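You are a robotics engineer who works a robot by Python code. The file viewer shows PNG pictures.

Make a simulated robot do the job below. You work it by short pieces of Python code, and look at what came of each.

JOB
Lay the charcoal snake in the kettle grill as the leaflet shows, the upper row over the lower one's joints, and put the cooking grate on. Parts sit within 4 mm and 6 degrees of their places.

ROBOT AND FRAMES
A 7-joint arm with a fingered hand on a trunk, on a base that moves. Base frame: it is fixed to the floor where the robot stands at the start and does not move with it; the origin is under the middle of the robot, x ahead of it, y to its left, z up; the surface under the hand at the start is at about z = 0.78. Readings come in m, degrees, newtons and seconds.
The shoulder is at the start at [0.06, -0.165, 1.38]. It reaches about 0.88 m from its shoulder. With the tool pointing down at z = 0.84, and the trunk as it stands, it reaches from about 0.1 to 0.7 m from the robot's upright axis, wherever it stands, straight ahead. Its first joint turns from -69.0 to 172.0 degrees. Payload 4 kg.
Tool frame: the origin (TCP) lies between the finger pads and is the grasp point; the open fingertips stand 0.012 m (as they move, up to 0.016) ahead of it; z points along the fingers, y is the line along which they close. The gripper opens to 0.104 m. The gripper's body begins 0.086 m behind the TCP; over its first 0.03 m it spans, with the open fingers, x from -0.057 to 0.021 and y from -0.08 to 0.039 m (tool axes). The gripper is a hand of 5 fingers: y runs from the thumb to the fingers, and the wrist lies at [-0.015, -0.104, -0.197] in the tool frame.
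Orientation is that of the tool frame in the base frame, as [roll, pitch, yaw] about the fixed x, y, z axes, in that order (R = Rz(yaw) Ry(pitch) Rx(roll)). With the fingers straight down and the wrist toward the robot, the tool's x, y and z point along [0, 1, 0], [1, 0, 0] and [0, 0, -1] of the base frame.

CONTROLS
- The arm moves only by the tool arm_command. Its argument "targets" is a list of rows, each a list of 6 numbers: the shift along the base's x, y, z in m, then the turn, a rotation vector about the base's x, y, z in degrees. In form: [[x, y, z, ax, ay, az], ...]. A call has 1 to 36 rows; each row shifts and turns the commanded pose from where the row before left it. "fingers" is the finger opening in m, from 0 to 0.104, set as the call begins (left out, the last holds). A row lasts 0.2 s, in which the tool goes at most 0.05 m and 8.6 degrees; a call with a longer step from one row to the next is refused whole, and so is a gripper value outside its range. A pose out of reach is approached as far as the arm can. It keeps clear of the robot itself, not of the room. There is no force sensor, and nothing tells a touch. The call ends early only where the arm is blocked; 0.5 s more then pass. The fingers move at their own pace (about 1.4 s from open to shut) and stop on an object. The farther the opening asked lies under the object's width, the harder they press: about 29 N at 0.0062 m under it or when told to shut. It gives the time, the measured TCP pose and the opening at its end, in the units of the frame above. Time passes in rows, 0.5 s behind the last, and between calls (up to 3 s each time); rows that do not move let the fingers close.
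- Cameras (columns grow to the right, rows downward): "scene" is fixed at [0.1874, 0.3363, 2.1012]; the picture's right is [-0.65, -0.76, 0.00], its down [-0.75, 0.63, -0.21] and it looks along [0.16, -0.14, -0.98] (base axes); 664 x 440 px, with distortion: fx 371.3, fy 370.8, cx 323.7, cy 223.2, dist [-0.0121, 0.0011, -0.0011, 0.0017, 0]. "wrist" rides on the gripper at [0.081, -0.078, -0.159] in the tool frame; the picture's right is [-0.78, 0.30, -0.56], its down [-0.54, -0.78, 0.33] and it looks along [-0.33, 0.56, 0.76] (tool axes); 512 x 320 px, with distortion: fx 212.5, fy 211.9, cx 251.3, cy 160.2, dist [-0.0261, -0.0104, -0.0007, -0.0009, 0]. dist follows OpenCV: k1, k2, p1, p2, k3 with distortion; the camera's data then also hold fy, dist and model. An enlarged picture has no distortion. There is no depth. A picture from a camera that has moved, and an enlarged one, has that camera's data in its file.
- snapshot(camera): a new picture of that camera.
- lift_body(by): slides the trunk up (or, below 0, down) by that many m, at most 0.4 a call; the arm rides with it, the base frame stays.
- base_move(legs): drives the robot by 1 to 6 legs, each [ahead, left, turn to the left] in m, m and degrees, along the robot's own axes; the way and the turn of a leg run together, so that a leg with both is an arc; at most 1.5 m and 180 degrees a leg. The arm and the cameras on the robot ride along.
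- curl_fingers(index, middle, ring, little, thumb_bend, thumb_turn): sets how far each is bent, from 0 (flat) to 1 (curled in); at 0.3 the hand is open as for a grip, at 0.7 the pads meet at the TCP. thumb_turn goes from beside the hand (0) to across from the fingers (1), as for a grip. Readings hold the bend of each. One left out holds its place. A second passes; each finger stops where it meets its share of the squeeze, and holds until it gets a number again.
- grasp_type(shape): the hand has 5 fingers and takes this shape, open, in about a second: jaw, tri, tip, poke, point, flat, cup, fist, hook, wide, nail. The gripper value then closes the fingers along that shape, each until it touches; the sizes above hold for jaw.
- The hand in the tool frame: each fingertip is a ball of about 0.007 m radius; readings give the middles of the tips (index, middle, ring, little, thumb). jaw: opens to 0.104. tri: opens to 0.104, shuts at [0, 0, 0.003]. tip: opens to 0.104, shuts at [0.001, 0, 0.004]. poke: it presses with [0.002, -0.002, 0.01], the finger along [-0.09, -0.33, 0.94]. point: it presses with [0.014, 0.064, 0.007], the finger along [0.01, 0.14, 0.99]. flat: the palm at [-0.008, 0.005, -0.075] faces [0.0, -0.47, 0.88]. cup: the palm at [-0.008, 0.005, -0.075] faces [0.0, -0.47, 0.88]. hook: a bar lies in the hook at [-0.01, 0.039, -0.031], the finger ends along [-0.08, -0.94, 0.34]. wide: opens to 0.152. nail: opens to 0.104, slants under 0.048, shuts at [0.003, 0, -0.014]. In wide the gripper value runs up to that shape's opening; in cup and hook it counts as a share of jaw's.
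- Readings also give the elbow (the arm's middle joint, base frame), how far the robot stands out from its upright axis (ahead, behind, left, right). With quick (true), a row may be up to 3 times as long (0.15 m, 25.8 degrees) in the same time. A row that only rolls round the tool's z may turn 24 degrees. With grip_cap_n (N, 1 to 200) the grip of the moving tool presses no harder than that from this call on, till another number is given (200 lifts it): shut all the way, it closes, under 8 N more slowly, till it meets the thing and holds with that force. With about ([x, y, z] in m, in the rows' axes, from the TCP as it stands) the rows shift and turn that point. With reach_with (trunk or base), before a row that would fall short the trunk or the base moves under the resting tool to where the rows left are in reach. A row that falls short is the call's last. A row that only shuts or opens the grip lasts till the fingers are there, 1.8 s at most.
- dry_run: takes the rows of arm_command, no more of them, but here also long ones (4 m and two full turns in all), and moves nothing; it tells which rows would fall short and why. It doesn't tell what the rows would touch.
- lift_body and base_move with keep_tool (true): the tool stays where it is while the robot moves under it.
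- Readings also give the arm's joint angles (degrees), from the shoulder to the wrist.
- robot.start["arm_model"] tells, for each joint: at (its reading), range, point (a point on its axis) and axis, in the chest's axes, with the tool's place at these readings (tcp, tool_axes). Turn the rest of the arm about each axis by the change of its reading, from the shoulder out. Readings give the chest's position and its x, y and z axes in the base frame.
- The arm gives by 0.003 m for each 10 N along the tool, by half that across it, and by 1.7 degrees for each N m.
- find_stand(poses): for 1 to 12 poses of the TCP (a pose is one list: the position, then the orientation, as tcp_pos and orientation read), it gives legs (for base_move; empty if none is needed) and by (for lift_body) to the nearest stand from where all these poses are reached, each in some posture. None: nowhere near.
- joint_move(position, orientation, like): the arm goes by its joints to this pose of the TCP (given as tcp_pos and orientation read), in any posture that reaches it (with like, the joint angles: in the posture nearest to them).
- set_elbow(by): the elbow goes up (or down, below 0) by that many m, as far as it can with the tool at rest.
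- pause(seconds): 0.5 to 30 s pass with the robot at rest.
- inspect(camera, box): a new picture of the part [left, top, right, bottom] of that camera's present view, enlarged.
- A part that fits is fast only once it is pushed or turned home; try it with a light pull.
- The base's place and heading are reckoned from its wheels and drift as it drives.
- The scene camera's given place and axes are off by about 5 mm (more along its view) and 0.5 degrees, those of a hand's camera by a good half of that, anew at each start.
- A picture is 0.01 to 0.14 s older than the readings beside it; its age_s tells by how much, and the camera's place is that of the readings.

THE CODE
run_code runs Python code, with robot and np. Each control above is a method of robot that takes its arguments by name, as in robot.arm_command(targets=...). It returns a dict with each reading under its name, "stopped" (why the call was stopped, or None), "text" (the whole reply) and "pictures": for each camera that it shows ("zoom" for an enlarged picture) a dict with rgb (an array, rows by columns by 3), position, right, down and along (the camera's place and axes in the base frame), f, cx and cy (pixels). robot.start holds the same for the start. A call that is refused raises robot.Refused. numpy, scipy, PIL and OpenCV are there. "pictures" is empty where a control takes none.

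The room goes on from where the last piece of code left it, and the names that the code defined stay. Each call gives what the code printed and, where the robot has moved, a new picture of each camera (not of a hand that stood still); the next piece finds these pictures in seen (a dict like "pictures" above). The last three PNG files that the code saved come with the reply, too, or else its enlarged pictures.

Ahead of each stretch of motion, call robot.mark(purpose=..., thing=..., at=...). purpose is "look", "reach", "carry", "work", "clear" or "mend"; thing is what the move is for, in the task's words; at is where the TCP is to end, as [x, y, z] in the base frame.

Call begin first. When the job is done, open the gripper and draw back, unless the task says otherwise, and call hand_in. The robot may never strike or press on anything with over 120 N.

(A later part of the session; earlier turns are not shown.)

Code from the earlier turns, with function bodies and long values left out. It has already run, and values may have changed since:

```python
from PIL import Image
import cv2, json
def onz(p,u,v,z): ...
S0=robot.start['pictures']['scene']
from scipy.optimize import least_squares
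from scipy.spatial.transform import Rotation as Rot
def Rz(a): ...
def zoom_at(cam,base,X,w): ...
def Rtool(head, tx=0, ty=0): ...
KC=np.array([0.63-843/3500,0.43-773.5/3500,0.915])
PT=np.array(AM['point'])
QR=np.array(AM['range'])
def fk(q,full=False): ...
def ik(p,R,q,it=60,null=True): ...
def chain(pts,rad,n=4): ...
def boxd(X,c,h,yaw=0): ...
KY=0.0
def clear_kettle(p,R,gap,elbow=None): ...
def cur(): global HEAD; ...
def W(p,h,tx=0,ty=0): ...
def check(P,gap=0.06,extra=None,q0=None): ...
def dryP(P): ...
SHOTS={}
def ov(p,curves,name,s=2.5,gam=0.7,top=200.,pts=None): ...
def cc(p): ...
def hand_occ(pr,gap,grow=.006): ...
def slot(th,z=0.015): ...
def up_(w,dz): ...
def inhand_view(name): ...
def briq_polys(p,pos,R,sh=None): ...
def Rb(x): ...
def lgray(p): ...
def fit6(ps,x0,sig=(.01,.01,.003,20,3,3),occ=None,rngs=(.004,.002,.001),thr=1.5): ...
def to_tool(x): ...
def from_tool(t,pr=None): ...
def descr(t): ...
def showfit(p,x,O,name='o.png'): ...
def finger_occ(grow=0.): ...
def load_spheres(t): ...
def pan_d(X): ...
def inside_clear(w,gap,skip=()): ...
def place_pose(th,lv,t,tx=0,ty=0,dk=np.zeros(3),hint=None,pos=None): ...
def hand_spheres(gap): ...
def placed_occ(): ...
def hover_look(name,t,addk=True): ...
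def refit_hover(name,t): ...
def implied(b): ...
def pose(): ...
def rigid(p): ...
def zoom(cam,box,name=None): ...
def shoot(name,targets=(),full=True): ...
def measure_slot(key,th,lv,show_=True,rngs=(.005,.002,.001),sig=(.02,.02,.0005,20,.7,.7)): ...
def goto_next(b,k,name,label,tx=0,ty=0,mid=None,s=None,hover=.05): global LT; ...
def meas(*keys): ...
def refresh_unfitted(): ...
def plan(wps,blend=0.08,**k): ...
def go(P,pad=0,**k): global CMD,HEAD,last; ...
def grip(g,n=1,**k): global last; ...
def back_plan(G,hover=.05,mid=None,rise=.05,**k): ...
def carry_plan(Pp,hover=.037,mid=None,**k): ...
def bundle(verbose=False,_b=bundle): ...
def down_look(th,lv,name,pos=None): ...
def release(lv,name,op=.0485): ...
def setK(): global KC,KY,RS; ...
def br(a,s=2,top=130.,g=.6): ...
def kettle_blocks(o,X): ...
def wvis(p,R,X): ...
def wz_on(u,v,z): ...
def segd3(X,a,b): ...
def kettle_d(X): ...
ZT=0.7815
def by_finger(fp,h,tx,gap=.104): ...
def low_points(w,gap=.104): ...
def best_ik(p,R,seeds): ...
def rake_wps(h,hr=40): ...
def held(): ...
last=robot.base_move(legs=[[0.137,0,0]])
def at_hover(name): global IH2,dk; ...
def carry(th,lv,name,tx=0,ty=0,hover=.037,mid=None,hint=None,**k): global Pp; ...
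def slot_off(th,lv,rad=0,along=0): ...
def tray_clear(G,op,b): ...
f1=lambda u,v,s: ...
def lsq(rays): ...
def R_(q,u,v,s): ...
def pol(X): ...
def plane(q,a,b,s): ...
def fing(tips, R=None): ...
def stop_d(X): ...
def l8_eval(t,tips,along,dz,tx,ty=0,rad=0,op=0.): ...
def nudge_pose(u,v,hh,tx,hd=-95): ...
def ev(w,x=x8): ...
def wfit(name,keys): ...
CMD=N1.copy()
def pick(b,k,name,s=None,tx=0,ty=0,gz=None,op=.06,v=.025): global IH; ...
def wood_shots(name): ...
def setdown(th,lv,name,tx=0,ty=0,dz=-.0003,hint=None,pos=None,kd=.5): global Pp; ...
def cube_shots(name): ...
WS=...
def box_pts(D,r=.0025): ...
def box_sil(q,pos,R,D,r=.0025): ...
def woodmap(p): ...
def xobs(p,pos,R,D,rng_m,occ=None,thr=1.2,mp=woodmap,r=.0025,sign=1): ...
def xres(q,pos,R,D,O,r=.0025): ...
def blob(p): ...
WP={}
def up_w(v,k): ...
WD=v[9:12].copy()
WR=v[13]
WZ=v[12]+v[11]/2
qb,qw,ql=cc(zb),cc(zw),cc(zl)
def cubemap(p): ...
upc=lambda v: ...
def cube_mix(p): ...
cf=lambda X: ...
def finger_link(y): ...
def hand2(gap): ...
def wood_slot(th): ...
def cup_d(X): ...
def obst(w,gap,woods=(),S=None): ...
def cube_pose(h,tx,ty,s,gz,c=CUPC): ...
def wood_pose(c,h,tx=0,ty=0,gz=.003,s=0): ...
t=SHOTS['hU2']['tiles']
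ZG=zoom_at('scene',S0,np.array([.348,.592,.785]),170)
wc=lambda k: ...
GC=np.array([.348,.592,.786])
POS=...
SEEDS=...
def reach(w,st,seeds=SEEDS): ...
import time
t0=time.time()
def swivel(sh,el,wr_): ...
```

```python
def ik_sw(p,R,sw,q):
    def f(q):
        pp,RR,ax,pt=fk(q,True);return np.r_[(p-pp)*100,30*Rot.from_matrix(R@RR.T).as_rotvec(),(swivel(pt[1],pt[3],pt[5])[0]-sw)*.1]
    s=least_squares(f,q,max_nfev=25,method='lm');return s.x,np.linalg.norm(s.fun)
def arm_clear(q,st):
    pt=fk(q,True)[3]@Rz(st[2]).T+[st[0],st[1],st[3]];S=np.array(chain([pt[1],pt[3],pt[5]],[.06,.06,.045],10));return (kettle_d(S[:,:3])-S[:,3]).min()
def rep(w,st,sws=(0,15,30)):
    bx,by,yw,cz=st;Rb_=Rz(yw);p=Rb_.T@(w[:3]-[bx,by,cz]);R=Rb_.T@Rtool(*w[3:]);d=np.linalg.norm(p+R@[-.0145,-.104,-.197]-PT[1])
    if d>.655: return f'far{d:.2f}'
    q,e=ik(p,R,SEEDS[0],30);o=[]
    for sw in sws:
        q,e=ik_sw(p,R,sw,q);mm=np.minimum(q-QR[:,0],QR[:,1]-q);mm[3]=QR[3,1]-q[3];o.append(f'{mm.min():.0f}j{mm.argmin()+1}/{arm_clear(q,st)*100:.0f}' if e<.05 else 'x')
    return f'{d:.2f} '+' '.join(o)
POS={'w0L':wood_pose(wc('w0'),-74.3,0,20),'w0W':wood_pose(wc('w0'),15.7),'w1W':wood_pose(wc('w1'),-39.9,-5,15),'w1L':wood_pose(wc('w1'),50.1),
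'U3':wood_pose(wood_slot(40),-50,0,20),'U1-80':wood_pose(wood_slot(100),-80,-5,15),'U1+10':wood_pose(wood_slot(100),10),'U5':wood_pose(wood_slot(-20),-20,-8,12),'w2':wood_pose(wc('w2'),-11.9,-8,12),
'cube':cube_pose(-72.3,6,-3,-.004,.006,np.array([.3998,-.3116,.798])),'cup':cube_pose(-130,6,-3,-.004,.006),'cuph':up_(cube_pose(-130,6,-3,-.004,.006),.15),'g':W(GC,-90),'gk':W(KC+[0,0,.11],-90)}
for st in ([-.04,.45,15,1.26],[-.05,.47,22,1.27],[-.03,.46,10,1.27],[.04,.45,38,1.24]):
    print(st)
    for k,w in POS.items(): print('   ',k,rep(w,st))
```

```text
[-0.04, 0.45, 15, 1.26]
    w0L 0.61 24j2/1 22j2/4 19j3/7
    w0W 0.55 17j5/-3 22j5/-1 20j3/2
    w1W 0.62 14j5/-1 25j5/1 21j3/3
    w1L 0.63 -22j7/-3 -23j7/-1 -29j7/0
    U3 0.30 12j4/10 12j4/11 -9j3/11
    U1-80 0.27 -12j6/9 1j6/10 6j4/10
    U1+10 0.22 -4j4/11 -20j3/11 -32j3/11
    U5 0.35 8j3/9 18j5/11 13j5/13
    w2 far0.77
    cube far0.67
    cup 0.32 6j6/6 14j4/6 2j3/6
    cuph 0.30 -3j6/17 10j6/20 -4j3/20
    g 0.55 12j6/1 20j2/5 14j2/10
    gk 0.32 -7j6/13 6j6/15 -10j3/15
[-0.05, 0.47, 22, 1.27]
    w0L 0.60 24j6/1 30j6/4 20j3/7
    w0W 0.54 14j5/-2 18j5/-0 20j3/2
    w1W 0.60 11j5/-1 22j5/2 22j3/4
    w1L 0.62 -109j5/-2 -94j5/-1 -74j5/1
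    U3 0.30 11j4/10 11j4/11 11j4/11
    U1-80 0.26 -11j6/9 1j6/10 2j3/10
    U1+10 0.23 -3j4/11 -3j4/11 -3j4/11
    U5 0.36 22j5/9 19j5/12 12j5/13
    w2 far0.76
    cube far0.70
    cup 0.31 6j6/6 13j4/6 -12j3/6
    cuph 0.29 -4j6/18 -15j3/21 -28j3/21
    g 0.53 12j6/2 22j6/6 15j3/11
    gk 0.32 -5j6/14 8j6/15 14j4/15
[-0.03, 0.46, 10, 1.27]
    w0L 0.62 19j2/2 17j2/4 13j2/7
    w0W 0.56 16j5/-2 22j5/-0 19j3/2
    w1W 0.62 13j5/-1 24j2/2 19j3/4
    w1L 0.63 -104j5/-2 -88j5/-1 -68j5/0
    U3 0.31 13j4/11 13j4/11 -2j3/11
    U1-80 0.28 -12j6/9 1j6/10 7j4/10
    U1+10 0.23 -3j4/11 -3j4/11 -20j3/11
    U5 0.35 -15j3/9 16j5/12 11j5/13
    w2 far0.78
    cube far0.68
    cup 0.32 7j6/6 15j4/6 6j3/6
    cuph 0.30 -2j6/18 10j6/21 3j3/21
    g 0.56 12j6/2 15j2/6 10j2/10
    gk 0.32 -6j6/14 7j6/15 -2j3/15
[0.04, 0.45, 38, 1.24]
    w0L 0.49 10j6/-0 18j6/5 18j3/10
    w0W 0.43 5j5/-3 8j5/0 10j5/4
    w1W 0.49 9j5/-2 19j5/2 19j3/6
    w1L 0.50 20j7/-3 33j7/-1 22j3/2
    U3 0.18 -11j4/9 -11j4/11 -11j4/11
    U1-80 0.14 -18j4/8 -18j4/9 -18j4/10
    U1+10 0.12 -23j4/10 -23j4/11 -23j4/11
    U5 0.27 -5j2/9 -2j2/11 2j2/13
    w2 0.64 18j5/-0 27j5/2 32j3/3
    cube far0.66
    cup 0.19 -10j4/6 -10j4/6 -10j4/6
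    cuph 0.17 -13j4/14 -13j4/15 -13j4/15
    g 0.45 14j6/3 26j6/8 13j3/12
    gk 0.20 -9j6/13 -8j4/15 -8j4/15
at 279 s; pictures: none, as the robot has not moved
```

```python
_QC={}
def score(key,w,st,sws=(12,25)):
    bx,by,yw,cz=st;Rb_=Rz(yw);p=Rb_.T@(w[:3]-[bx,by,cz]);R=Rb_.T@Rtool(*w[3:]);d=np.linalg.norm(p+R@[-.0145,-.104,-.197]-PT[1])
    if d>.652: return -(d-.652)*1000,d,0
    q=_QC.get(key)
    if q is None: q,e=ik(p,R,SEEDS[0],30)
    best=(-99,0)
    for sw in sws:
        q2,e=ik_sw(p,R,sw,q)
        if e>.05: continue
        mm=np.minimum(q2-QR[:,0],QR[:,1]-q2);mm[3]=QR[3,1]-q2[3];best=max(best,(min(mm.min(),(.655-d)*1000),arm_clear(q2,st)));q=q2
        if mm.min()>-10: _QC[key]=q2
    return best[0],d,best[1]
t0=time.time();out=[]
PA={'w0L':wood_pose(wc('w0'),-74.3,0,22),'U3':up_(wood_pose(wood_slot(40),-50,0,22),.05),'w1W':wood_pose(wc('w1'),-39.9,0,22),'U1':up_(wood_pose(wood_slot(100),-80,0,22),.05),'cup':up_(cube_pose(-130,6,-3,-.004,.006),.07),'g':W(GC,-90),'gk':W(KC+[0,0,.14],-90)}
for bx in (-.09,-.06,-.03):
    for by in (.40,.44,.48):
        for yw in (0,10,20):
            for cz in (1.22,1.28):
                st=[bx,by,yw,cz];sc={k:score(k,w,st) for k,w in PA.items()};out.append((min(sc[k][0] for k in ('w0L','U3','w1W','U1')),st,sc))
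    if time.time()-t0>45: break
out.sort(key=lambda t:-t[0])
for m,st,sc in out[:10]: print(round(m),st,{k:f'{a:.0f}/{d:.2f}/{c*100:.0f}' for k,(a,d,c) in sc.items()})
print(time.time()-t0,len(out))
for th,h,woods in ((100,-80,(40,-20)),(40,-50,(-20,)),(40,-50,(100,-20))): print(obst(wood_pose(wood_slot(th),h,0,22),.057 if th==40 else .037,woods))
```

```text
8 [-0.09, 0.44, 10, 1.22] {'w0L': '8/0.65/5', 'U3': '21/0.35/15', 'w1W': '13/0.64/0', 'U1': '10/0.30/14', 'cup': '16/0.36/13', 'g': '15/0.58/3', 'gk': '11/0.38/18'}
8 [-0.09, 0.4, 20, 1.22] {'w0L': '11/0.64/4', 'U3': '16/0.33/15', 'w1W': '22/0.63/-0', 'U1': '8/0.28/14', 'cup': '10/0.34/13', 'g': '17/0.58/6', 'gk': '1/0.36/18'}
8 [-0.06, 0.48, 0, 1.22] {'w0L': '8/0.63/2', 'U3': '20/0.35/15', 'w1W': '19/0.63/-1', 'U1': '8/0.28/14', 'cup': '18/0.35/13', 'g': '10/0.56/3', 'gk': '13/0.38/18'}
7 [-0.09, 0.48, 10, 1.22] {'w0L': '20/0.62/2', 'U3': '21/0.35/15', 'w1W': '27/0.63/-1', 'U1': '7/0.28/14', 'cup': '9/0.35/13', 'g': '18/0.55/7', 'gk': '4/0.38/18'}
5 [-0.09, 0.44, 20, 1.28] {'w0L': '10/0.65/7', 'U3': '17/0.33/15', 'w1W': '14/0.64/2', 'U1': '5/0.27/14', 'cup': '13/0.34/13', 'g': '20/0.58/9', 'gk': '4/0.36/18'}
5 [-0.06, 0.44, 10, 1.22] {'w0L': '15/0.63/2', 'U3': '15/0.32/15', 'w1W': '26/0.62/-2', 'U1': '5/0.27/14', 'cup': '14/0.33/13', 'g': '15/0.56/3', 'gk': '8/0.35/18'}
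4 [-0.06, 0.4, 10, 1.22] {'w0L': '4/0.65/2', 'U3': '16/0.32/15', 'w1W': '17/0.64/-2', 'U1': '9/0.29/14', 'cup': '19/0.34/13', 'g': '8/0.59/3', 'gk': '10/0.36/18'}
4 [-0.06, 0.4, 20, 1.28] {'w0L': '6/0.65/6', 'U3': '11/0.30/15', 'w1W': '19/0.64/1', 'U1': '4/0.26/14', 'cup': '14/0.32/13', 'g': '17/0.59/5', 'gk': '2/0.33/18'}
4 [-0.03, 0.4, 10, 1.22] {'w0L': '9/0.63/1', 'U3': '10/0.30/15', 'w1W': '23/0.61/-2', 'U1': '4/0.26/14', 'cup': '13/0.31/13', 'g': '8/0.58/2', 'gk': '10/0.33/16'}
4 [-0.06, 0.44, 10, 1.28] {'w0L': '4/0.65/7', 'U3': '16/0.33/15', 'w1W': '11/0.64/2', 'U1': '6/0.27/14', 'cup': '15/0.34/13', 'g': '12/0.59/6', 'gk': '10/0.35/18'}
16.03403115272522 54
{'pan': 16.1, 'kettle': 12.6, 'cup': 71.0, 'L1': 37.3, 'L2': 41.3, 'L3': 64.4, 'U1': 7.5, 'U2': 26.4, 'U3': 67.4, 'W40': 62.3, 'W-20': 137.4}
{'pan': 29.6, 'kettle': 39.6, 'cup': 143.3, 'L2': 54.5, 'L3': 39.8, 'L4': 36.3, 'L5': 48.1, 'U1': 57.7, 'U2': 12.0, 'U3': 14.6, 'U4': 6.9, 'U5': 47.9, 'W-20': 30.4}
{'pan': 29.6, 'kettle': 39.6, 'cup': 143.3, 'L2': 54.5, 'L3': 39.8, 'L4': 36.3, 'L5': 48.1, 'U1': 57.7, 'U2': 12.0, 'U3': 14.6, 'U4': 6.9, 'U5': 47.9, 'W100': 38.9, 'W-20': 30.4}
at 279 s; pictures: none, as the robot has not moved
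```

```python
q=cc(WS['w2']);s_=q['rgb'].shape[1]/400
print([np.round(onz(q,u*s_,v_*s_,ZT),4) for u,v_ in ((0,184),(247,0))])
z=SHOTS['hU1w']['z']['w2'];q2=cc(z);print([np.round(onz(q2,u*512/424,v_*512/424,ZT),4) for u,v_ in ((125,0),(360,265))])
zz=zoom('scene',[90,150,210,230]);Image.fromarray(br(zz['rgb'],1.6,200.,.8)).save('a.png')
Image.fromarray(np.hstack([br(SHOTS['hU1']['tiles'][2]['rgb'],1.5,170.,.8),br(SHOTS['hU1']['tiles'][3]['rgb'],1.5,170.,.8)])).save('b.png')
for z_ in (.0,.3,.6,.74): print(z_,[np.round(onz(ql,*f1(*uv,1.6),z_)[:2],3) for uv in ((480,446),(510,487),(445,470),(345,265))])
print([k for k in SHOTS if k[0]=='f'],[list(SHOTS[k]) for k in ('f2','f3')],[list(SHOTS[k]['z']) for k in ('f2','f3')])
```

```text
[array([0.9187, 0.6388, 0.7815]), array([0.9187, 0.5209, 0.7815])]
[array([0.9238, 0.6597, 0.7815]), array([0.9221, 0.4473, 0.7815])]
0.0 [array([0.226, 1.028]), array([0.175, 1.028]), array([0.23 , 1.068]), array([0.455, 1.03 ])]
0.3 [array([0.221, 0.928]), array([0.178, 0.928]), array([0.225, 0.963]), array([0.417, 0.93 ])]
0.6 [array([0.216, 0.828]), array([0.18 , 0.828]), array([0.219, 0.857]), array([0.379, 0.83 ])]
0.74 [array([0.214, 0.782]), array([0.181, 0.781]), array([0.217, 0.808]), array([0.362, 0.783])]
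['f1', 'f2', 'f3'] [['pose', 'r', 'z', 'base'], ['pose', 'r', 'z', 'base']] [['b'], ['b']]
at 279 s; pictures: a.png, b.png
```

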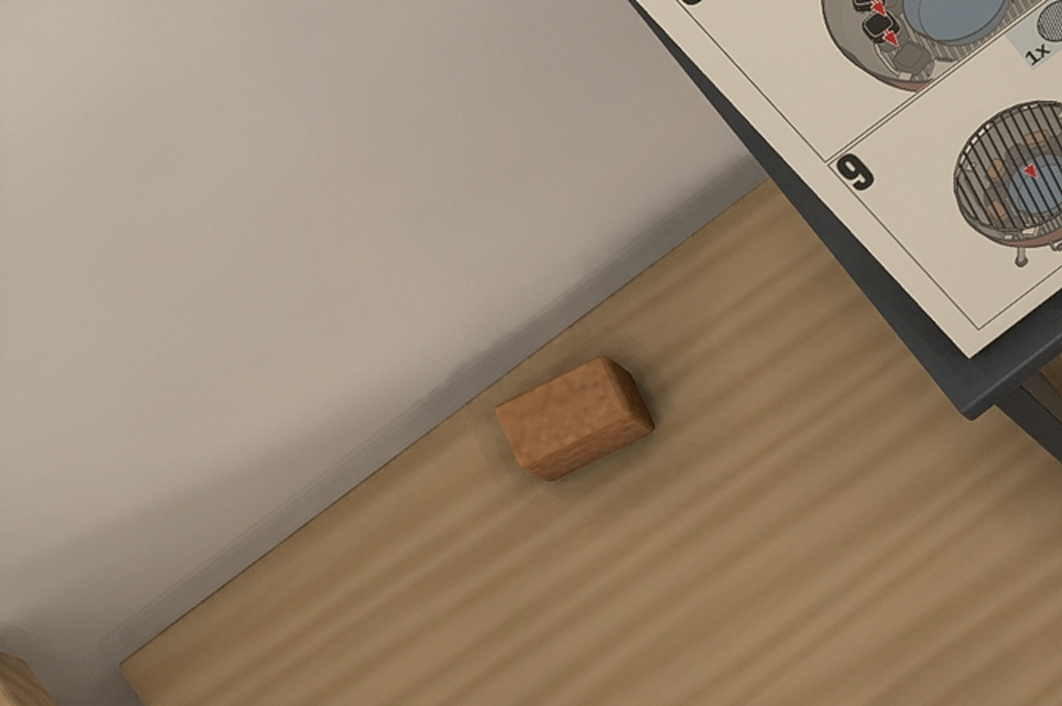

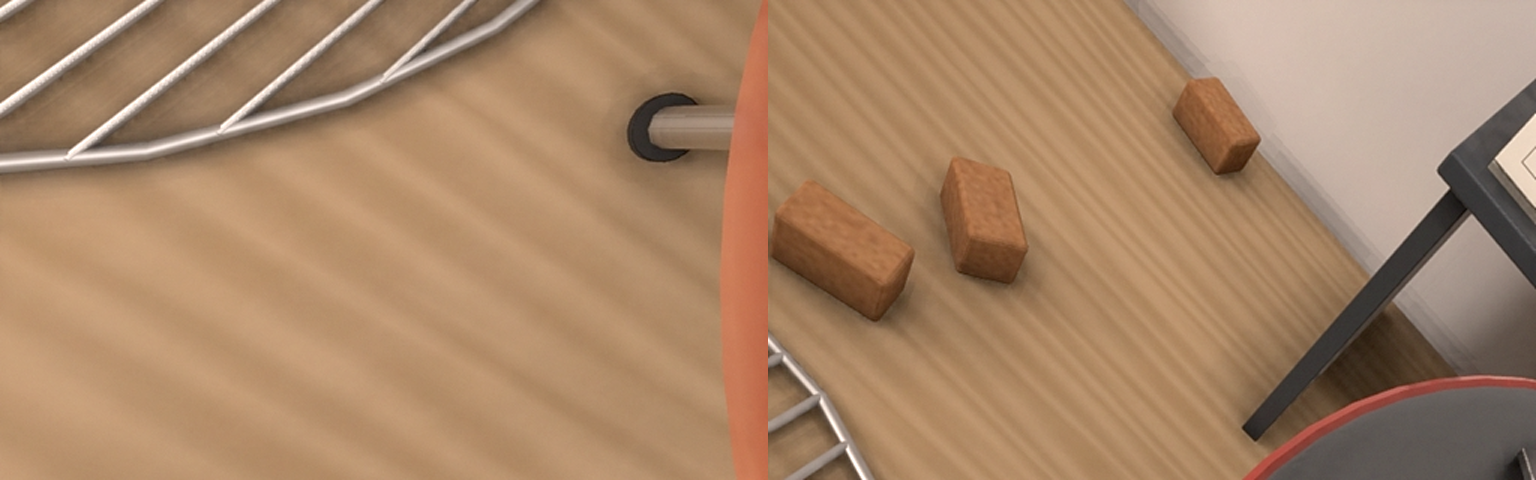

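```python
w2c=wc('w2')-Rz(-11.9)@[.02,0,0]
PB={'w0L':wood_pose(wc('w0'),-74.3,0,0),'w1W':wood_pose(wc('w1'),-39.9,0,0),'w2':wood_pose(w2c,-11.9,-5,8),'g':W(GC,-90)}
for st in ([-.06,.45,40,1.28],[-.06,.45,50,1.28],[-.06,.45,60,1.28],[.02,.45,55,1.24],[.02,.45,65,1.25],[.04,.44,60,1.27]):
    print(st,' | '.join(k+' '+rep(w,st,(10,25,35)) for k,w in PB.items()))
PP={'U3':wood_pose(wood_slot(40),-50),'U1':wood_pose(wood_slot(100),-80),'U5':wood_pose(wood_slot(-20),-20,-5,8),'cube':POS['cube'],'cup':POS['cup'],'cuph':POS['cuph'],'gk':POS['gk']}
for st in ([-.06,.45,0,1.28],[-.06,.45,-10,1.28],[-.06,.40,0,1.28],[-.06,.36,0,1.28]):
    print(st);[print('    ',k,rep(w,st,(10,20,30))) for k,w in PP.items()]
```

```text
[-0.06, 0.45, 40, 1.28] w0L 0.62 24j6/6 30j6/9 21j3/10 | w1W 0.62 31j5/4 34j3/6 22j3/8 | w2 far0.73 | g 0.51 20j6/5 21j3/10 12j3/13
[-0.06, 0.45, 50, 1.28] w0L 0.60 23j6/6 30j6/9 22j3/11 | w1W 0.59 29j5/4 38j3/7 25j3/9 | w2 far0.71 | g 0.49 21j6/6 23j3/11 12j3/14
[-0.06, 0.45, 60, 1.28] w0L 0.58 23j6/6 30j6/10 25j3/12 | w1W 0.58 27j5/4 38j5/7 29j3/9 | w2 far0.70 | g 0.46 21j6/6 27j3/11 13j3/15
[0.02, 0.45, 55, 1.24] w0L 0.51 16j6/5 26j6/10 15j3/13 | w1W 0.50 28j5/3 32j3/8 15j3/10 | w2 0.62 25j5/2 33j5/4 33j3/4 | g 0.42 22j6/7 18j3/12 8j3/14
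[0.02, 0.45, 65, 1.25] w0L 0.50 16j6/6 26j6/11 16j3/12 | w1W 0.49 25j5/3 34j5/8 17j3/11 | w2 0.61 23j5/3 30j5/4 34j5/4 | g 0.40 23j6/8 20j3/13 8j3/16
[0.04, 0.44, 60, 1.27] w0L 0.51 18j6/7 27j6/11 17j3/11 | w1W 0.50 25j5/5 35j5/9 19j3/10 | w2 0.61 19j5/3 26j5/3 30j5/4 | g 0.42 26j6/9 18j3/14 8j3/16
[-0.06, 0.45, 0, 1.28]
     U3 0.42 21j6/11 28j6/11 18j3/11
     U1 0.38 4j6/11 13j6/11 21j3/11
     U5 0.40 24j5/12 18j3/13 2j3/14
     cube far0.69
     cup 0.38 16j6/6 25j6/6 15j3/6
     cuph 0.36 5j6/21 13j6/21 19j3/21
     gk 0.38 4j6/15 12j6/15 14j3/15
[-0.06, 0.45, -10, 1.28]
     U3 0.45 23j6/11 30j6/11 23j3/11
     U1 0.40 5j6/11 13j6/11 21j6/11
     U5 0.43 26j5/12 26j3/13 12j3/14
     cube far0.70
     cup 0.41 15j6/6 23j6/6 19j3/6
     cuph 0.39 4j6/21 12j6/21 20j6/21
     gk 0.41 5j6/15 13j6/15 21j3/15
[-0.06, 0.4, 0, 1.28]
     U3 0.43 18j6/11 25j6/11 21j3/11
     U1 0.40 3j6/11 12j6/11 20j6/11
     U5 0.39 22j5/12 21j3/13 6j3/14
     cube far0.66
     cup 0.39 18j6/6 26j6/6 18j3/6
     cuph 0.37 7j6/21 15j6/21 22j6/21
     gk 0.39 3j6/15 11j6/15 18j3/15
[-0.06, 0.36, 0, 1.28]
     U3 0.44 17j6/11 24j6/11 23j3/11
     U1 0.42 3j6/11 11j6/11 20j6/11
     U5 0.39 21j5/12 23j5/13 10j3/14
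     cube 0.63 40j5/17 47j5/17 51j3/17
     cup 0.41 19j6/6 27j6/6 19j3/6
     cuph 0.38 8j6/21 16j6/21 23j6/21
     gk 0.40 2j6/15 10j6/15 19j6/15
at 279 s; pictures: none, as the robot has not moved
```

```python
ims=[]
for n in ('f2','f3','rk1','rk2','FBg'):
    b=SHOTS[n]['base'];print(n,np.round(b['position'],3),np.round(SHOTS[n]['pose'][0],3));ims.append(br(b['rgb'][:220,:130],2.6,150.,.6))
Image.fromarray(np.hstack(ims)).save('a.png')
```

```text
f2 [0.098 0.001 0.999] [0.222 0.027 0.852]
f3 [0.079 0.02  0.974] [0.216 0.046 0.838]
rk1 [0.136 0.079 0.952] [0.255 0.085 0.798]
rk2 [0.102 0.051 0.952] [0.221 0.058 0.798]
FBg [0.121 0.062 0.958] [0.239 0.08  0.804]
at 279 s; pictures: a.png
```

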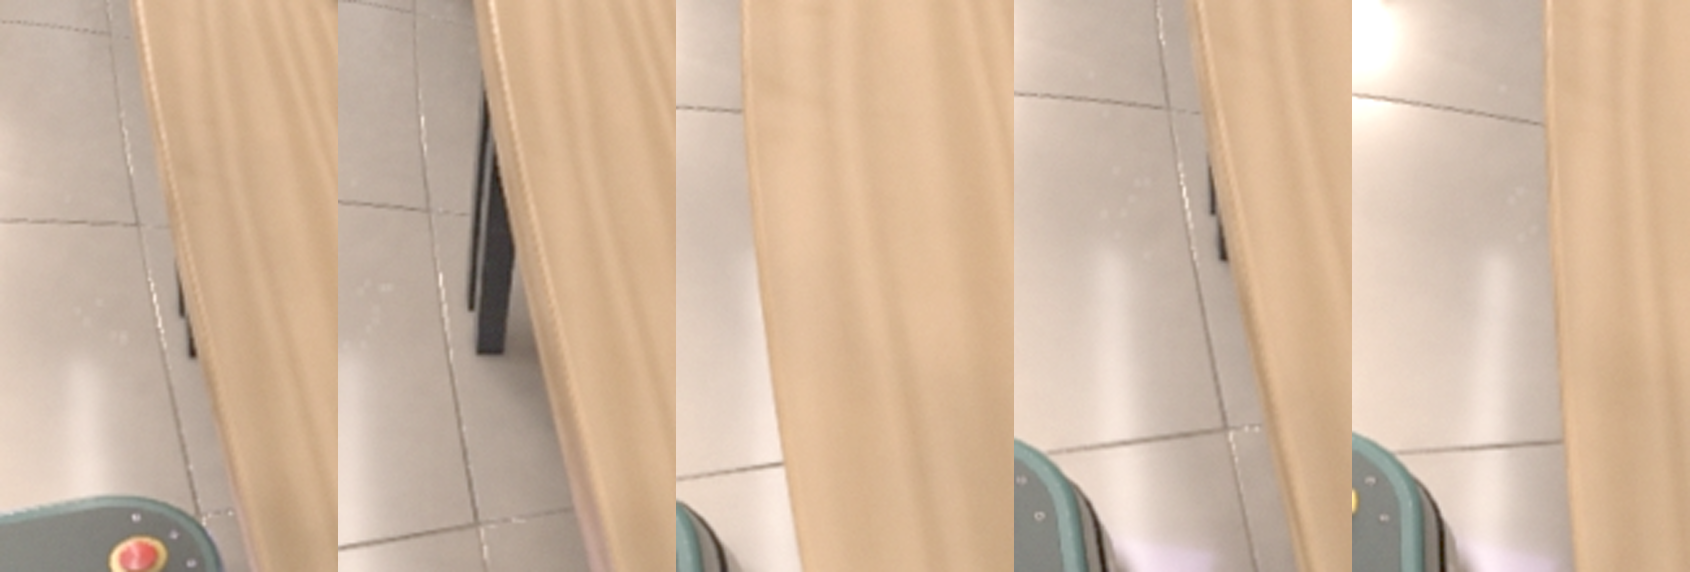

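```python
def dray(b,u,v):
    K=np.array([[b['f'],0,b['cx']],[0,b['fy'],b['cy']],[0,0,1]]);x,y=cv2.undistortPoints(np.array([[[u,v]]],float),K,np.array(b['dist'],float))[0,0];return b['along']+x*b['right']+y*b['down']
b=SHOTS['f3']['base']
for u,v_ in ((477-338,353),(503-338,353),(469-338,310)):
    d=dray(b,*f1(u,v_,2.6));print(np.round(b['position']-d*b['position'][2]/d[2],3))
s0=[k for k in ('f2',)][0];b=SHOTS['f2']['base'];print(SHOTS['f2']['r']['robot x, y, heading'])
for z_ in (.2,.3):
    print(z_,[np.round((b['position']+(lambda d:d*(z_-b['position'][2])/d[2])(dray(b,*f1(u,v_,2.6))))[:2]-SHOTS['f2']['r']['robot x, y, heading'][:2],3).tolist() for u,v_ in ((0,512),(110,495),(170,507),(205,540),(218,570))])
```

```text
[ 0.177  0.714 -0.   ]
[0.211 0.714 0.   ]
[0.176 0.801 0.   ]
[-0.0505, 0.1768, 0.1]
0.2 [[0.011, 0.208], [0.107, 0.206], [0.16, 0.176], [0.186, 0.125], [0.191, 0.084]]
0.3 [[0.028, 0.16], [0.112, 0.158], [0.158, 0.132], [0.181, 0.087], [0.186, 0.052]]
at 279 s; pictures: none, as the robot has not moved
```

```python
c=CMD;T_=W([.35,-.20,1.11],-72,-5,8);f=lambda t:c[3:]*(1-t)+T_[3:]*t
e=np.r_[c[:2]-KC[:2]];e=-e/np.linalg.norm(e)*.008
P=plan([np.r_[c[:2],c[2]+.07,c[3:]],np.r_[c[:2]+e,1.115,f(.08)],T_],blend=.06);ck=check(P,.051);r=dryP(P);print(len(P),ck,r)
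if r=='ok' and ck[0]>.008:
    robot.mark(purpose='reach',thing='wood chunk (far one)',at=list(PB['w2'][:3]))
    go(P);meas(*['U%d'%i for i in range(1,8)])
```

```text
17 (np.float64(0.0205), 10, 0) ok
t 283.1 pose [  0.349   -0.2012   1.1104 -71.9222  -4.8669   8.0218] gap 0.0476 q [ 132   84 -135  136 -129  102  -57] err [-1.  -1.2  0.4  0.1  0.1  0. ] 16 rows 
U1 radial -0.4 along(+ = toward the start) 0.9 z -0.1 yaw -0.6 tilt -0.1,-0.0 res 0.18 n 53,60
U2 radial -0.7 along(+ = toward the start) 1.1 z -0.3 yaw 0.2 tilt -0.3,0.1 res 0.1 n 63,60
U3 radial -0.8 along(+ = toward the start) 0.1 z -0.3 yaw 0.2 tilt -0.1,0.6 res 0.1 n 52,60
U4 radial 0.9 along(+ = toward the start) -0.0 z -0.4 yaw -0.5 tilt 0.2,0.3 res 0.09 n 60,60
U5 radial 0.1 along(+ = toward the start) -0.4 z -0.2 yaw 0.0 tilt 0.2,0.2 res 0.1 n 44,56
U6 radial 1.9 along(+ = toward the start) 0.1 z -0.2 yaw -0.3 tilt -0.5,0.0 res 0.07 n 60,46
U7 radial 0.6 along(+ = toward the start) -0.9 z -0.1 yaw -2.0 tilt 0.1,0.2 res 0.09 n 37,47
at 283 s; pictures: scene, wrist, slot.png
```

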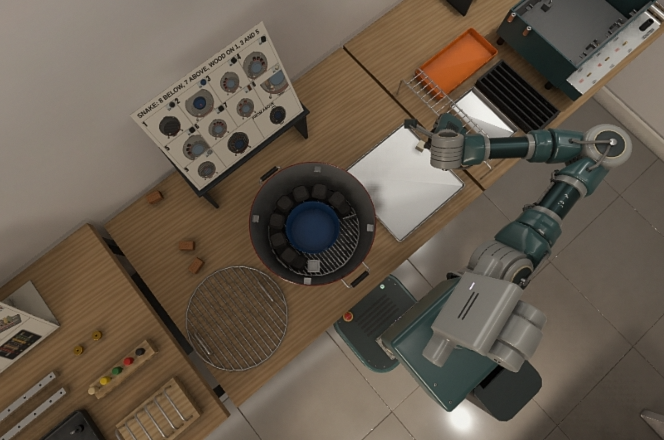

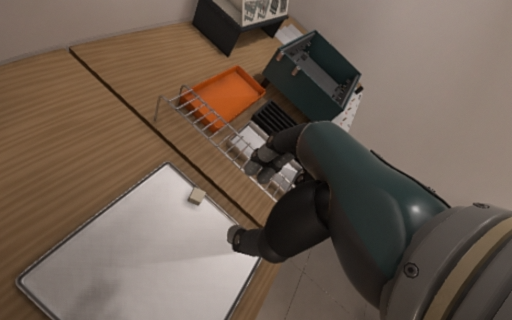

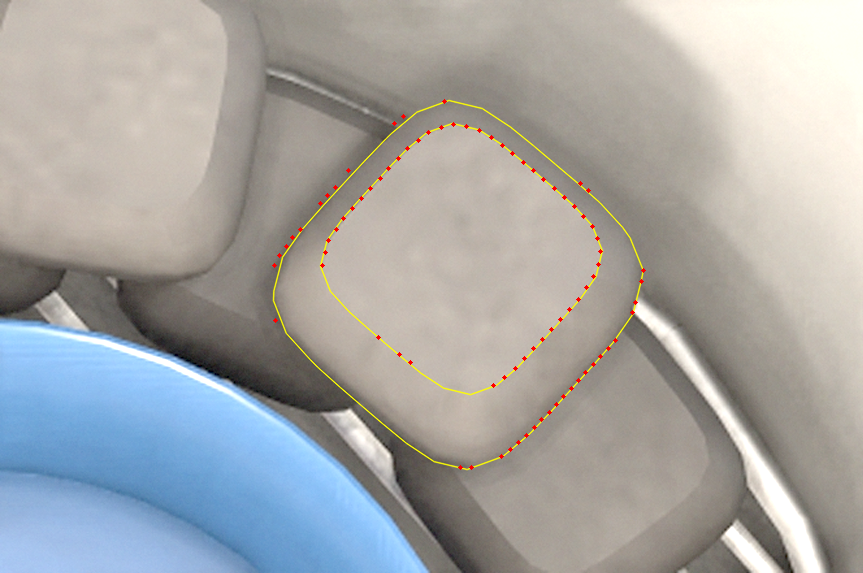

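```python
b0_=np.array(last['robot x, y, heading'])
last=robot.base_move(legs=[[0.13,0.13,45]]);print(last['stopped'],last['clock'],b0_,last['robot x, y, heading'],last['tcp_pos'])
```

```text
None 285.7 [-0.0511  0.1736  0.    ] [0.0144, 0.3366, 45.5] [0.5646, 0.3613, 1.1104]
at 286 s; pictures: scene, wrist
```

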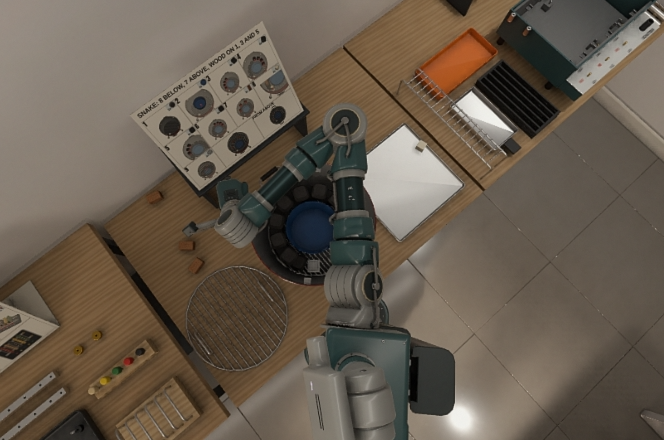

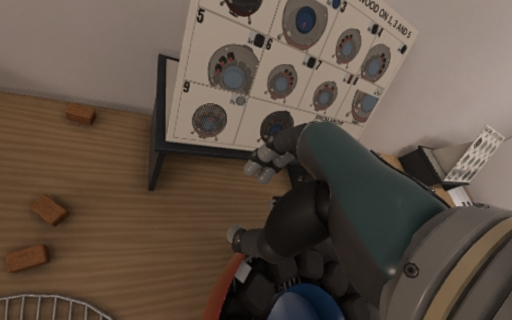

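```python
DRF=dict(R=np.eye(3),t=np.zeros(3))
def tomap(p): return DRF['R']@np.array(p)+DRF['t']
_pose_raw=pose if '_pose_raw' not in globals() else _pose_raw
def pose():
    p,R=_pose_raw();return tomap(p),DRF['R']@R
def row(p0,R0,p1,R1):
    M=DRF['R'].T;return [*(M@(np.array(p1)-p0)),*(M@Rot.from_matrix(R1@R0.T).as_rotvec(degrees=True))]
def stand():
    x,y,h=last['robot x, y, heading'];p=tomap([x,y,0]);return [p[0],p[1],h+np.degrees(np.arctan2(DRF['R'][1,0],DRF['R'][0,0])),last['chest position'][2]]
def leg_to(x,y,h):
    s=stand();d=(Rz(s[2]).T@[x-s[0],y-s[1],0]);th=h-s[2];k=1 if abs(th)<1e-3 else np.radians(th/2)/np.sin(np.radians(th/2));d=Rz(-th/2)@d*k;return [float(d[0]),float(d[1]),float(th)]
def drive(x,y,h):
    global last,CMD
    last=robot.base_move(legs=[leg_to(x,y,h)]);CMD=cur();print('t',last['clock'],'stand',np.round(stand(),3),'tcp',np.round(CMD,3),'gap',last['finger_gap'],last['stopped'] or '')
def apply_drift(dx,dy,dpsi,c):
    # the true pose is the believed one, turned by dpsi about c and shifted
    global CMD
    R=Rz(dpsi);c=np.r_[c[:2],0];t=c-R@c+[dx,dy,0];DRF['R']=R@DRF['R'];DRF['t']=R@DRF['t']+t;CMD=np.r_[R@CMD[:3]+t,CMD[3]+dpsi,CMD[4:]]
def check(P,gap=0.06,extra=None,sw=None):
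    s=stand();Rb_=Rz(s[2]);ch=np.array([s[0],s[1],s[3]]);q=np.array(last['joint angles']);best=(9,)
    for i,x in enumerate(P):
        R=Rtool(*x[3:]);q,e=ik(Rb_.T@(x[:3]-ch),Rb_.T@R,q,12);el=Rb_@fk(q,True)[3][3]+ch
        for y in ([x] if i==0 else [x,(x+P[i-1])/2]):
            R=Rtool(*y[3:]);c=clear_kettle(y[:3],R,gap,el)
            if extra is not None:
                d=(kettle_d(extra[:,:3]@R.T+y[:3])-extra[:,3]).min()
                if d<c[0]: c=(d,'load')
            if c[0]<best[0]: best=(round(float(c[0]),4),c[1],i)
    return best
def cam_moved(q,v,c):
    R=Rz(v[2]);c=np.r_[c[:2],0];o=dict(q);o['position']=R@(q['position']-c)+c+[v[0],v[1],v[3] if len(v)>3 else 0]
    for k in ('right','down','along'): o[k]=R@q[k]
    return o
ONTABLE=['w0','w1','w2']
def register_wood(name,keys=None,rngs=(.012,.006,.003,.0015),w=86,sig=(.01,.01,1.)):
    keys=keys or ONTABLE;d=shoot(name,[(k,wc(k),w) for k in keys]);c=pose()[0];v=np.zeros(3);occ=hand_occ(pose(),last['finger_gap'],.002);zs=d['z']
    for rng in rngs:
        OO={}
        for k,p in zs.items():
            R=Rz(-v[2]);c0=np.r_[c[:2],0];OO[k]=xobs(p,R@(wc(k)-c0-[v[0],v[1],0])+c0,R@Rz(WP[k][2]),WD,rng,occ,r=WR)
        qs={k:cc(p) for k,p in zs.items()}
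        s=least_squares(lambda v:np.r_[np.concatenate([xres(cam_moved(qs[k],v,c),wc(k),Rz(WP[k][2]),WD,OO[k],WR) for k in zs]),v/np.array(sig)*.5],v,loss='cauchy',f_scale=rng*200,x_scale=[1e-3,1e-3,.1]);v=s.x
    print('drift',np.round(v*[1e3,1e3,1],2),'res',round(np.median(np.abs(s.fun)),2),{k:len(O[0]) for k,O in OO.items()})
    ims=[ov(cam_moved(qs[k],v,c),[box_sil(cam_moved(qs[k],v,c),wc(k),Rz(WP[k][2]),WD,WR)],'o.png',1,.8,170.,OO[k][0]) for k in zs];Image.fromarray(np.hstack(ims)).save('o.png')
    return v,c
drive(.04,.44,60)
v,c=register_wood('rB')
```

```text
t 287.4 stand [ 0.04   0.439 60.3    1.301] tcp [  0.565   0.605   1.11  -11.911  -5.049   7.95 ] gap 0.0476 
drift [ 3.8  -8.47 -0.85] res 0.08 {'w0': 90, 'w1': 90, 'w2': 90}
at 287 s; pictures: scene, wrist, o.png
```

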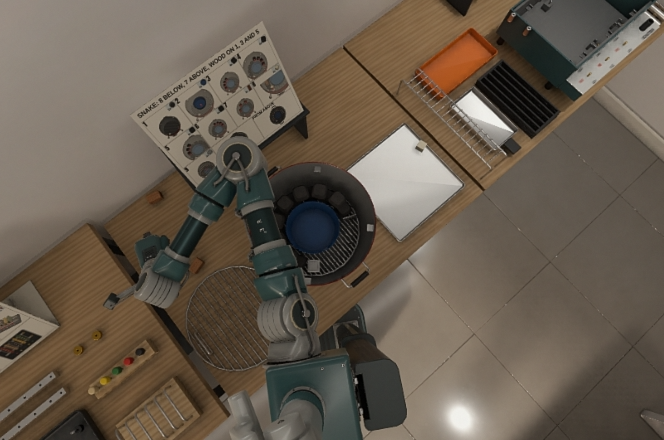

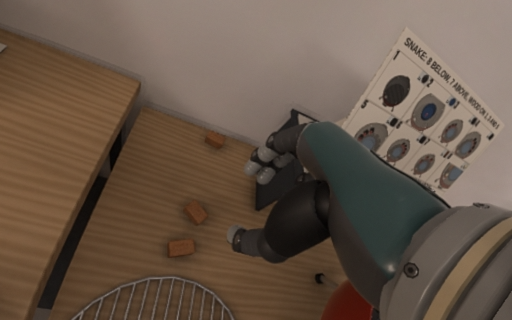

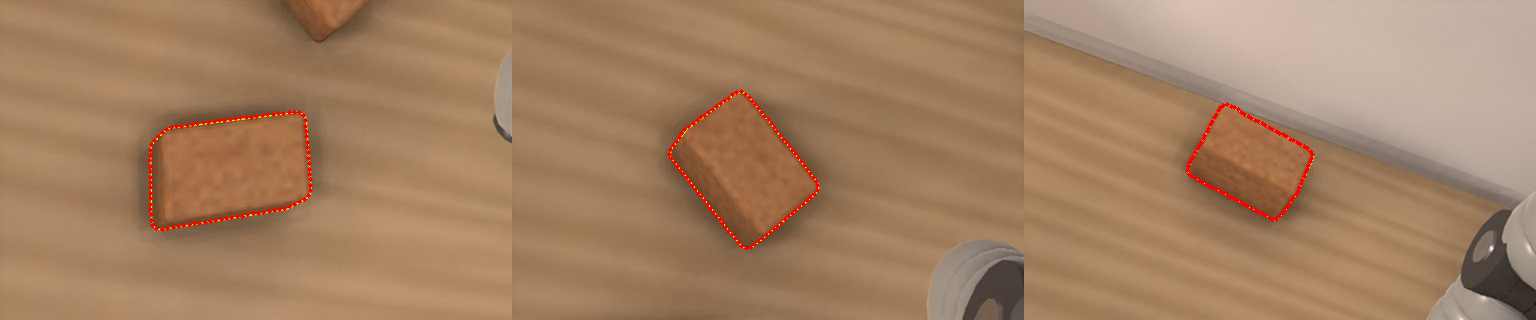

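```python
apply_drift(*v,c);print(CMD,cur(),stand(),last['elbow'])
def reach_x(w,gap): S=hand2(gap);X=S[:,:3]@Rtool(*w[3:]).T+w[:3];return round(float((X[:,0]+S[:,3]).max()),4),round(float((X[:,2]-S[:,3]).min()-ZT),4)
def wood_gap(w,gap,k):
    S=hand2(gap);X=S[:,:3]@Rtool(*w[3:]).T+w[:3];return {j:round(float((boxd(X,wc(j),WD/2,WP[j][2])-S[:,3]).min())*1e3,1) for j in ONTABLE}
h2=WP['w2'][2]-90
G=wood_pose(wc('w2')-Rz(h2)@[.019,0,0],h2,-5,6,gz=.002);print(G,reach_x(G,.076),wood_gap(G,.076,'w2'))
P=plan([np.r_[G[0]-.10,G[1]+.02,1.0,G[3:]],up_(G,.045)-[.006,0,0,0,0,0]],blend=.1);print(len(P),check(P,.076),dryP(np.vstack([P,[up_(G,.02),G]])))
for w in P[::2].tolist()+[G]: print(np.round(w[:3],2),rep(np.array(w),stand(),(10,25,40)))
```

```text
[  0.5692   0.5965   1.1103 -12.7563  -5.0485   7.9497] [  0.5692   0.5965   1.1103 -12.7563  -5.0485   7.9497] [np.float64(0.040907317076231554), np.float64(0.4379056611236014), np.float64(59.454783870964015), 1.3007] [0.5294, 0.2849, 1.3255]
[  0.8571   0.5658   0.8013 -11.8731  -5.       6.    ] (0.9155, 0.0054) {'w0': 165.6, 'w1': 116.5, 'w2': 3.8}
11 (0.0419, 67, 10) ok
[0.57 0.6  1.11] 0.29 -8j3/14 -27j3/19 -35j3/21
[0.63 0.59 1.07] 0.35 -8j3/14 -30j3/16 -38j3/17
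[0.71 0.59 1.03] 0.42 25j5/10 -19j3/10 -33j3/11
[0.77 0.58 0.96] 0.49 22j5/6 14j3/6 -15j3/7
[0.82 0.57 0.89] 0.56 19j5/4 26j5/4 12j3/5
[0.85 0.57 0.85] 0.60 19j5/3 27j5/4 27j3/4
[0.86 0.57 0.8 ] 0.63 19j5/4 27j5/4 35j5/5
at 287 s; pictures: scene, wrist
```

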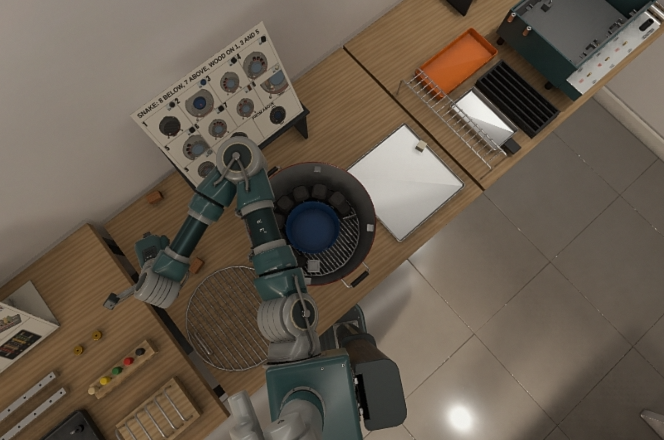

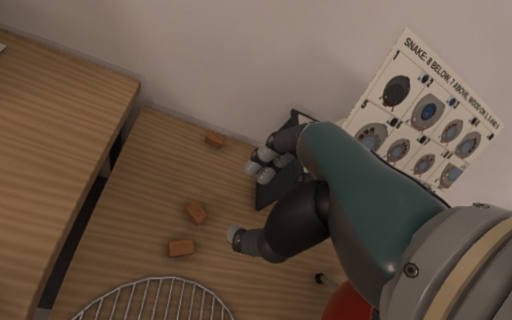

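```python
robot.mark(purpose='reach',thing='wood chunk (far one)',at=list(G[:3]))
go(P,pad=1,fingers=.076);print(last['elbow'],last['chest position'],last['fingertips'])
v,c=register_wood('rB2',['w2'],rngs=(.005,.003,.0015),w=110,sig=(.01,.01,.5))
```

```text
t 289.8 pose [  0.8521   0.5642   0.845  -11.8166  -4.6812   6.0966] gap 0.0741 q [  73   64 -121   59 -133   37  -68] err [ 1.  -1.6 -1.3  0.1  0.3  0.1] 11 rows 
[0.5497, 0.3977, 1.2432] [0.0477, 0.4398, 1.3004] [[0.0084, 0.0463, 0.0029], [-0.0087, 0.0443, 0.0039], [-0.0249, -0.0073, -0.056], [-0.0359, -0.0077, -0.0622], [0.0001, -0.046, 0.0035]]
drift [0.77 1.07 0.07] res 0.11 {'w2': 90}
at 290 s; pictures: scene, wrist, o.png
```

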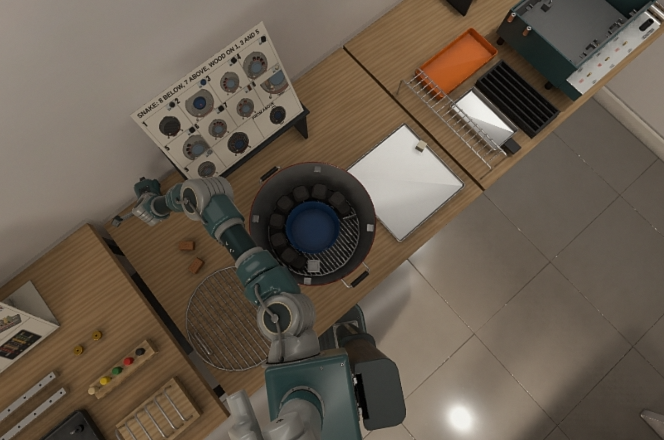

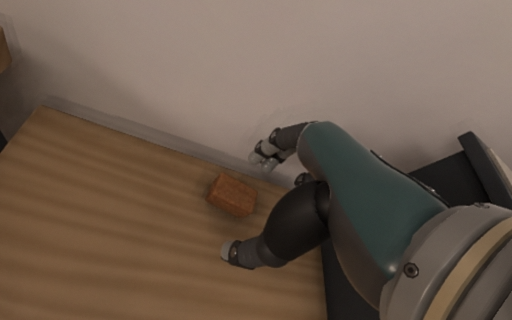

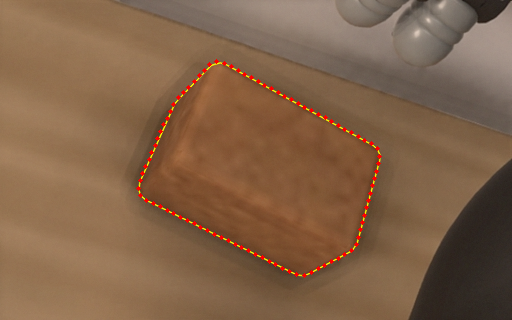

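```python
def fitw6(ps,x0,D=None,sig=(.01,.01,.003,20,3,3),occ=None,rngs=(.004,.002,.001),mp=woodmap,r=None,sign=1,thr=1.2):
    D=WD if D is None else D;r=WR if r is None else r;x=np.array(x0,float);qs=[cc(p) for p in ps]
    for rng in rngs:
        OO=[xobs(p,x[:3],Rb(x),D,rng,occ,thr,mp,r,sign) for p in ps]
        def res(v):
            e=np.concatenate([xres(q,v[:3],Rb(v),D,O,r) for q,O in zip(qs,OO)])/(rng*150);return np.r_[np.sign(e)*np.sqrt(np.log1p(e*e))*.6,(v-x0)/sig]
        x=least_squares(res,x,x_scale=[1e-3]*3+[1]*3).x
    e=np.concatenate([xres(q,x[:3],Rb(x),D,O,r) for q,O in zip(qs,OO)])
    ov(qs[0],[box_sil(qs[0],x[:3],Rb(x),D,r)],'o.png',2,.7,150.,OO[0][0]);return x,round(float(np.median(np.abs(e))),2),len(e)
def focc(grow=.001):
    p0,R0=pose();g=last['finger_gap'];S=hand2(g+.002).copy();S=S[:36];S[:,:3]=S[:,:3]@R0.T+p0;S[:10,3]*=[1.1,1.1,1.1,1.1,1.05,1,.95,.9,.9,.9];S[:,3]+=grow;return S
G[:2]+=[-.001,.0003];c=CMD
P=plan([np.r_[G[:2],G[2]+.028,G[3:]],G],blend=.006,v=.02,vend=.25);print(dryP(P))
go(P)
if not last['stopped']:
    grip(0.015,1,grip_cap_n=8)
    f=last['fingertips'];p0,R0=pose();x0=np.r_[(p0+R0@[0,(f[0][1]+f[1][1])/4+f[4][1]/2,.0035])[:2],WZ,WP['w2'][2],0,0]
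    hz=inhand_view('w2g');x,m,n=fitw6([hz],x0,sig=(.01,.01,.0008,20,2,2),occ=focc());IH=to_tool(x);print(descr(IH),m,n)
```

```text
ok
t 291.2 pose [  0.8564   0.5652   0.7995 -11.8565  -4.7313   6.1864] gap 0.0741 q [  66   58 -121   48 -130   31  -66] err [ 0.3 -0.9 -1.8  0.   0.3  0.2] 4 rows 
t 293.6 gap 0.0234 err [ 0.1 -2.3 -0.5 -0.   0.2  0.2] tips [0.0094, 0.018, 0.0034] [-0.0083, 0.0188, 0.0032] [0.0001, -0.0218, 0.0029] 
in tool mm [-0.  -1.2  4.6] yaw 0.2 tilt [6.2 5.6] 0.04 54
at 294 s; pictures: scene, wrist, o.png
```

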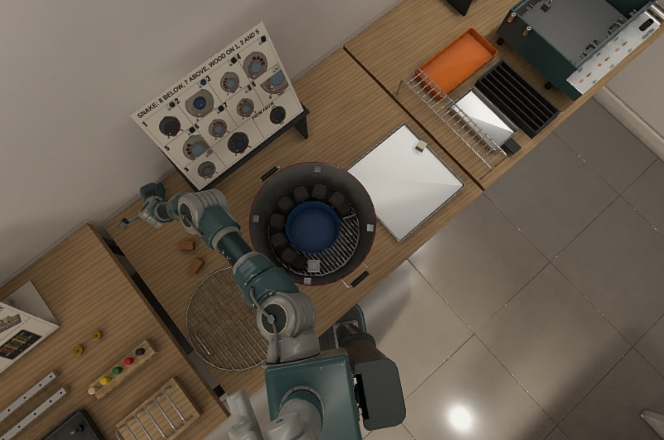

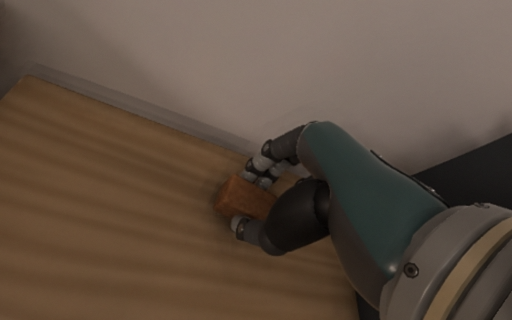

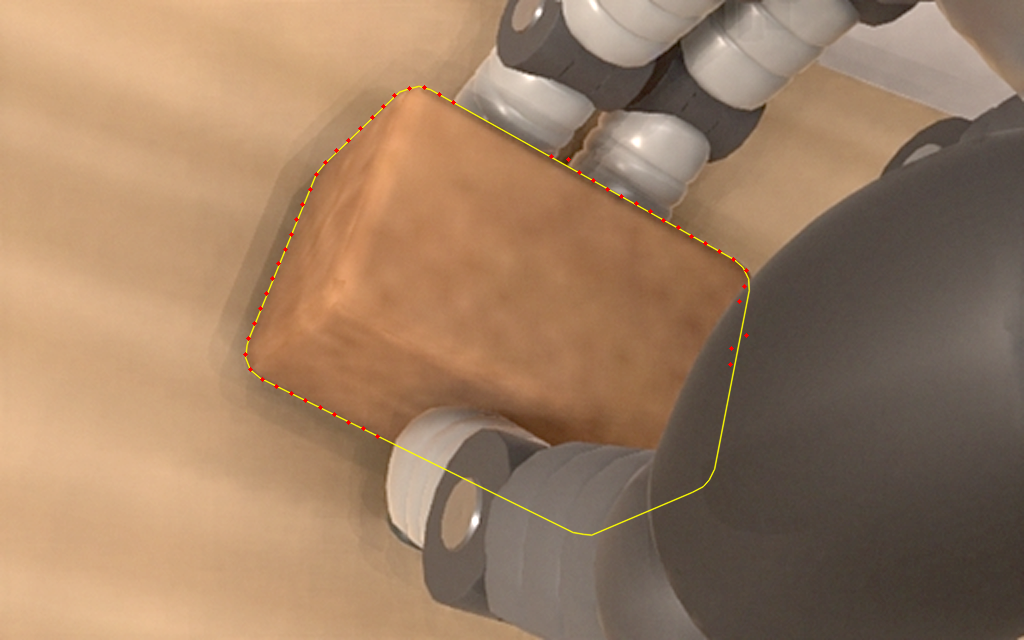

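```python
def box_load(t,D=None):
    X=box_pts(WD if D is None else D)[::5]@t[1].T+t[0];return np.c_[X,np.full(len(X),.0005)]
def via_stand(w,to):
    # the pose to take now, so that the drive to the stand `to` ends at pose w
    s=stand();R=Rz(s[2]-to[2]);return np.r_[R@(w[:3]-[to[0],to[1],0])+[s[0],s[1],0],w[3]+s[2]-to[2],w[4:]]
def sweep(w,to,gap,extra=None):
    s=stand();o=[]
    for t in np.linspace(0,1,12):
        m=np.array(s[:3])*(1-t)+np.array(to[:3])*t;R=Rz(m[2]-s[2]);p=R@(w[:3]-[s[0],s[1],0])+[m[0],m[1],0];Rr=R@Rtool(*w[3:]);d=clear_kettle(p,Rr,gap)[0]
        if extra is not None: d=min(d,(kettle_d(extra[:,:3]@Rr.T+p)-extra[:,3]).min())
        o.append(d)
    return round(float(min(o)),3)
def wplace(th,t,hint,tx,ty,off=np.zeros(3),rad=0,along=0):
    c=slot(th,.0600+.014)+Rz(th+KY)@[rad*1e-3,along*1e-3,0];return place_pose(th,1,t,tx,ty,dk=off,hint=hint,pos=c)
A=[-.07,.45,20,1.295]
for k,w in dict(w0=wood_pose(wc('w0'),-74.3,0,18),U3=wood_pose(wood_slot(40),-50,0,18),U5=wood_pose(wood_slot(-20),-20,-5,6)).items(): print(k,rep(w,A,(10,25,35)))
ONTABLE.remove('w2')
Pp=wplace(-20,IH,-20,-5.5,6);Hv=Pp.copy();Hv[2]=1.10;Hv[:2]-=(Rz(-20)@[.004,0,0])[:2];V=via_stand(Hv,A);c=CMD
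P=plan([np.r_[c[:3]+[-.02,.003,.06],c[3:]],V],blend=.05);ck=check(P,.03,box_load(IH));r=dryP(P);sw=sweep(V,A,.03,box_load(IH));print(np.round(V,3),len(P),ck,r,sw)
if r=='ok' and ck[0]>.015 and sw>.015:
    robot.mark(purpose='carry',thing='wood chunk onto upper briquette 5',at=list(Pp[:3]))
    go(P)
    if not last['stopped'] and last['finger_gap']>.02: drive(*A[:3])
```

```text
w0 0.64 23j2/6 21j2/7 15j3/9
U3 0.34 18j4/11 -3j3/11 -16j3/11
U5 0.38 20j5/13 19j5/15 16j5/15
[ 0.656  0.583  1.1   20.076 -5.5    6.   ] 11 (0.0408, 66, 3) ok 0.025
t 296.9 pose [ 0.6549  0.5827  1.0984 20.2877 -5.5173  6.1018] gap 0.0238 q [  96  101  -98  124 -130   66 -108] err [-1.5 -0.5 -1.6  0.2 -0.   0.1] 10 rows 
t 298.9 stand [-0.069  0.454 19.455  1.297] tcp [  0.49    0.168   1.099 -19.613  -5.73    6.193] gap 0.0241
at 299 s; pictures: scene, wrist
```

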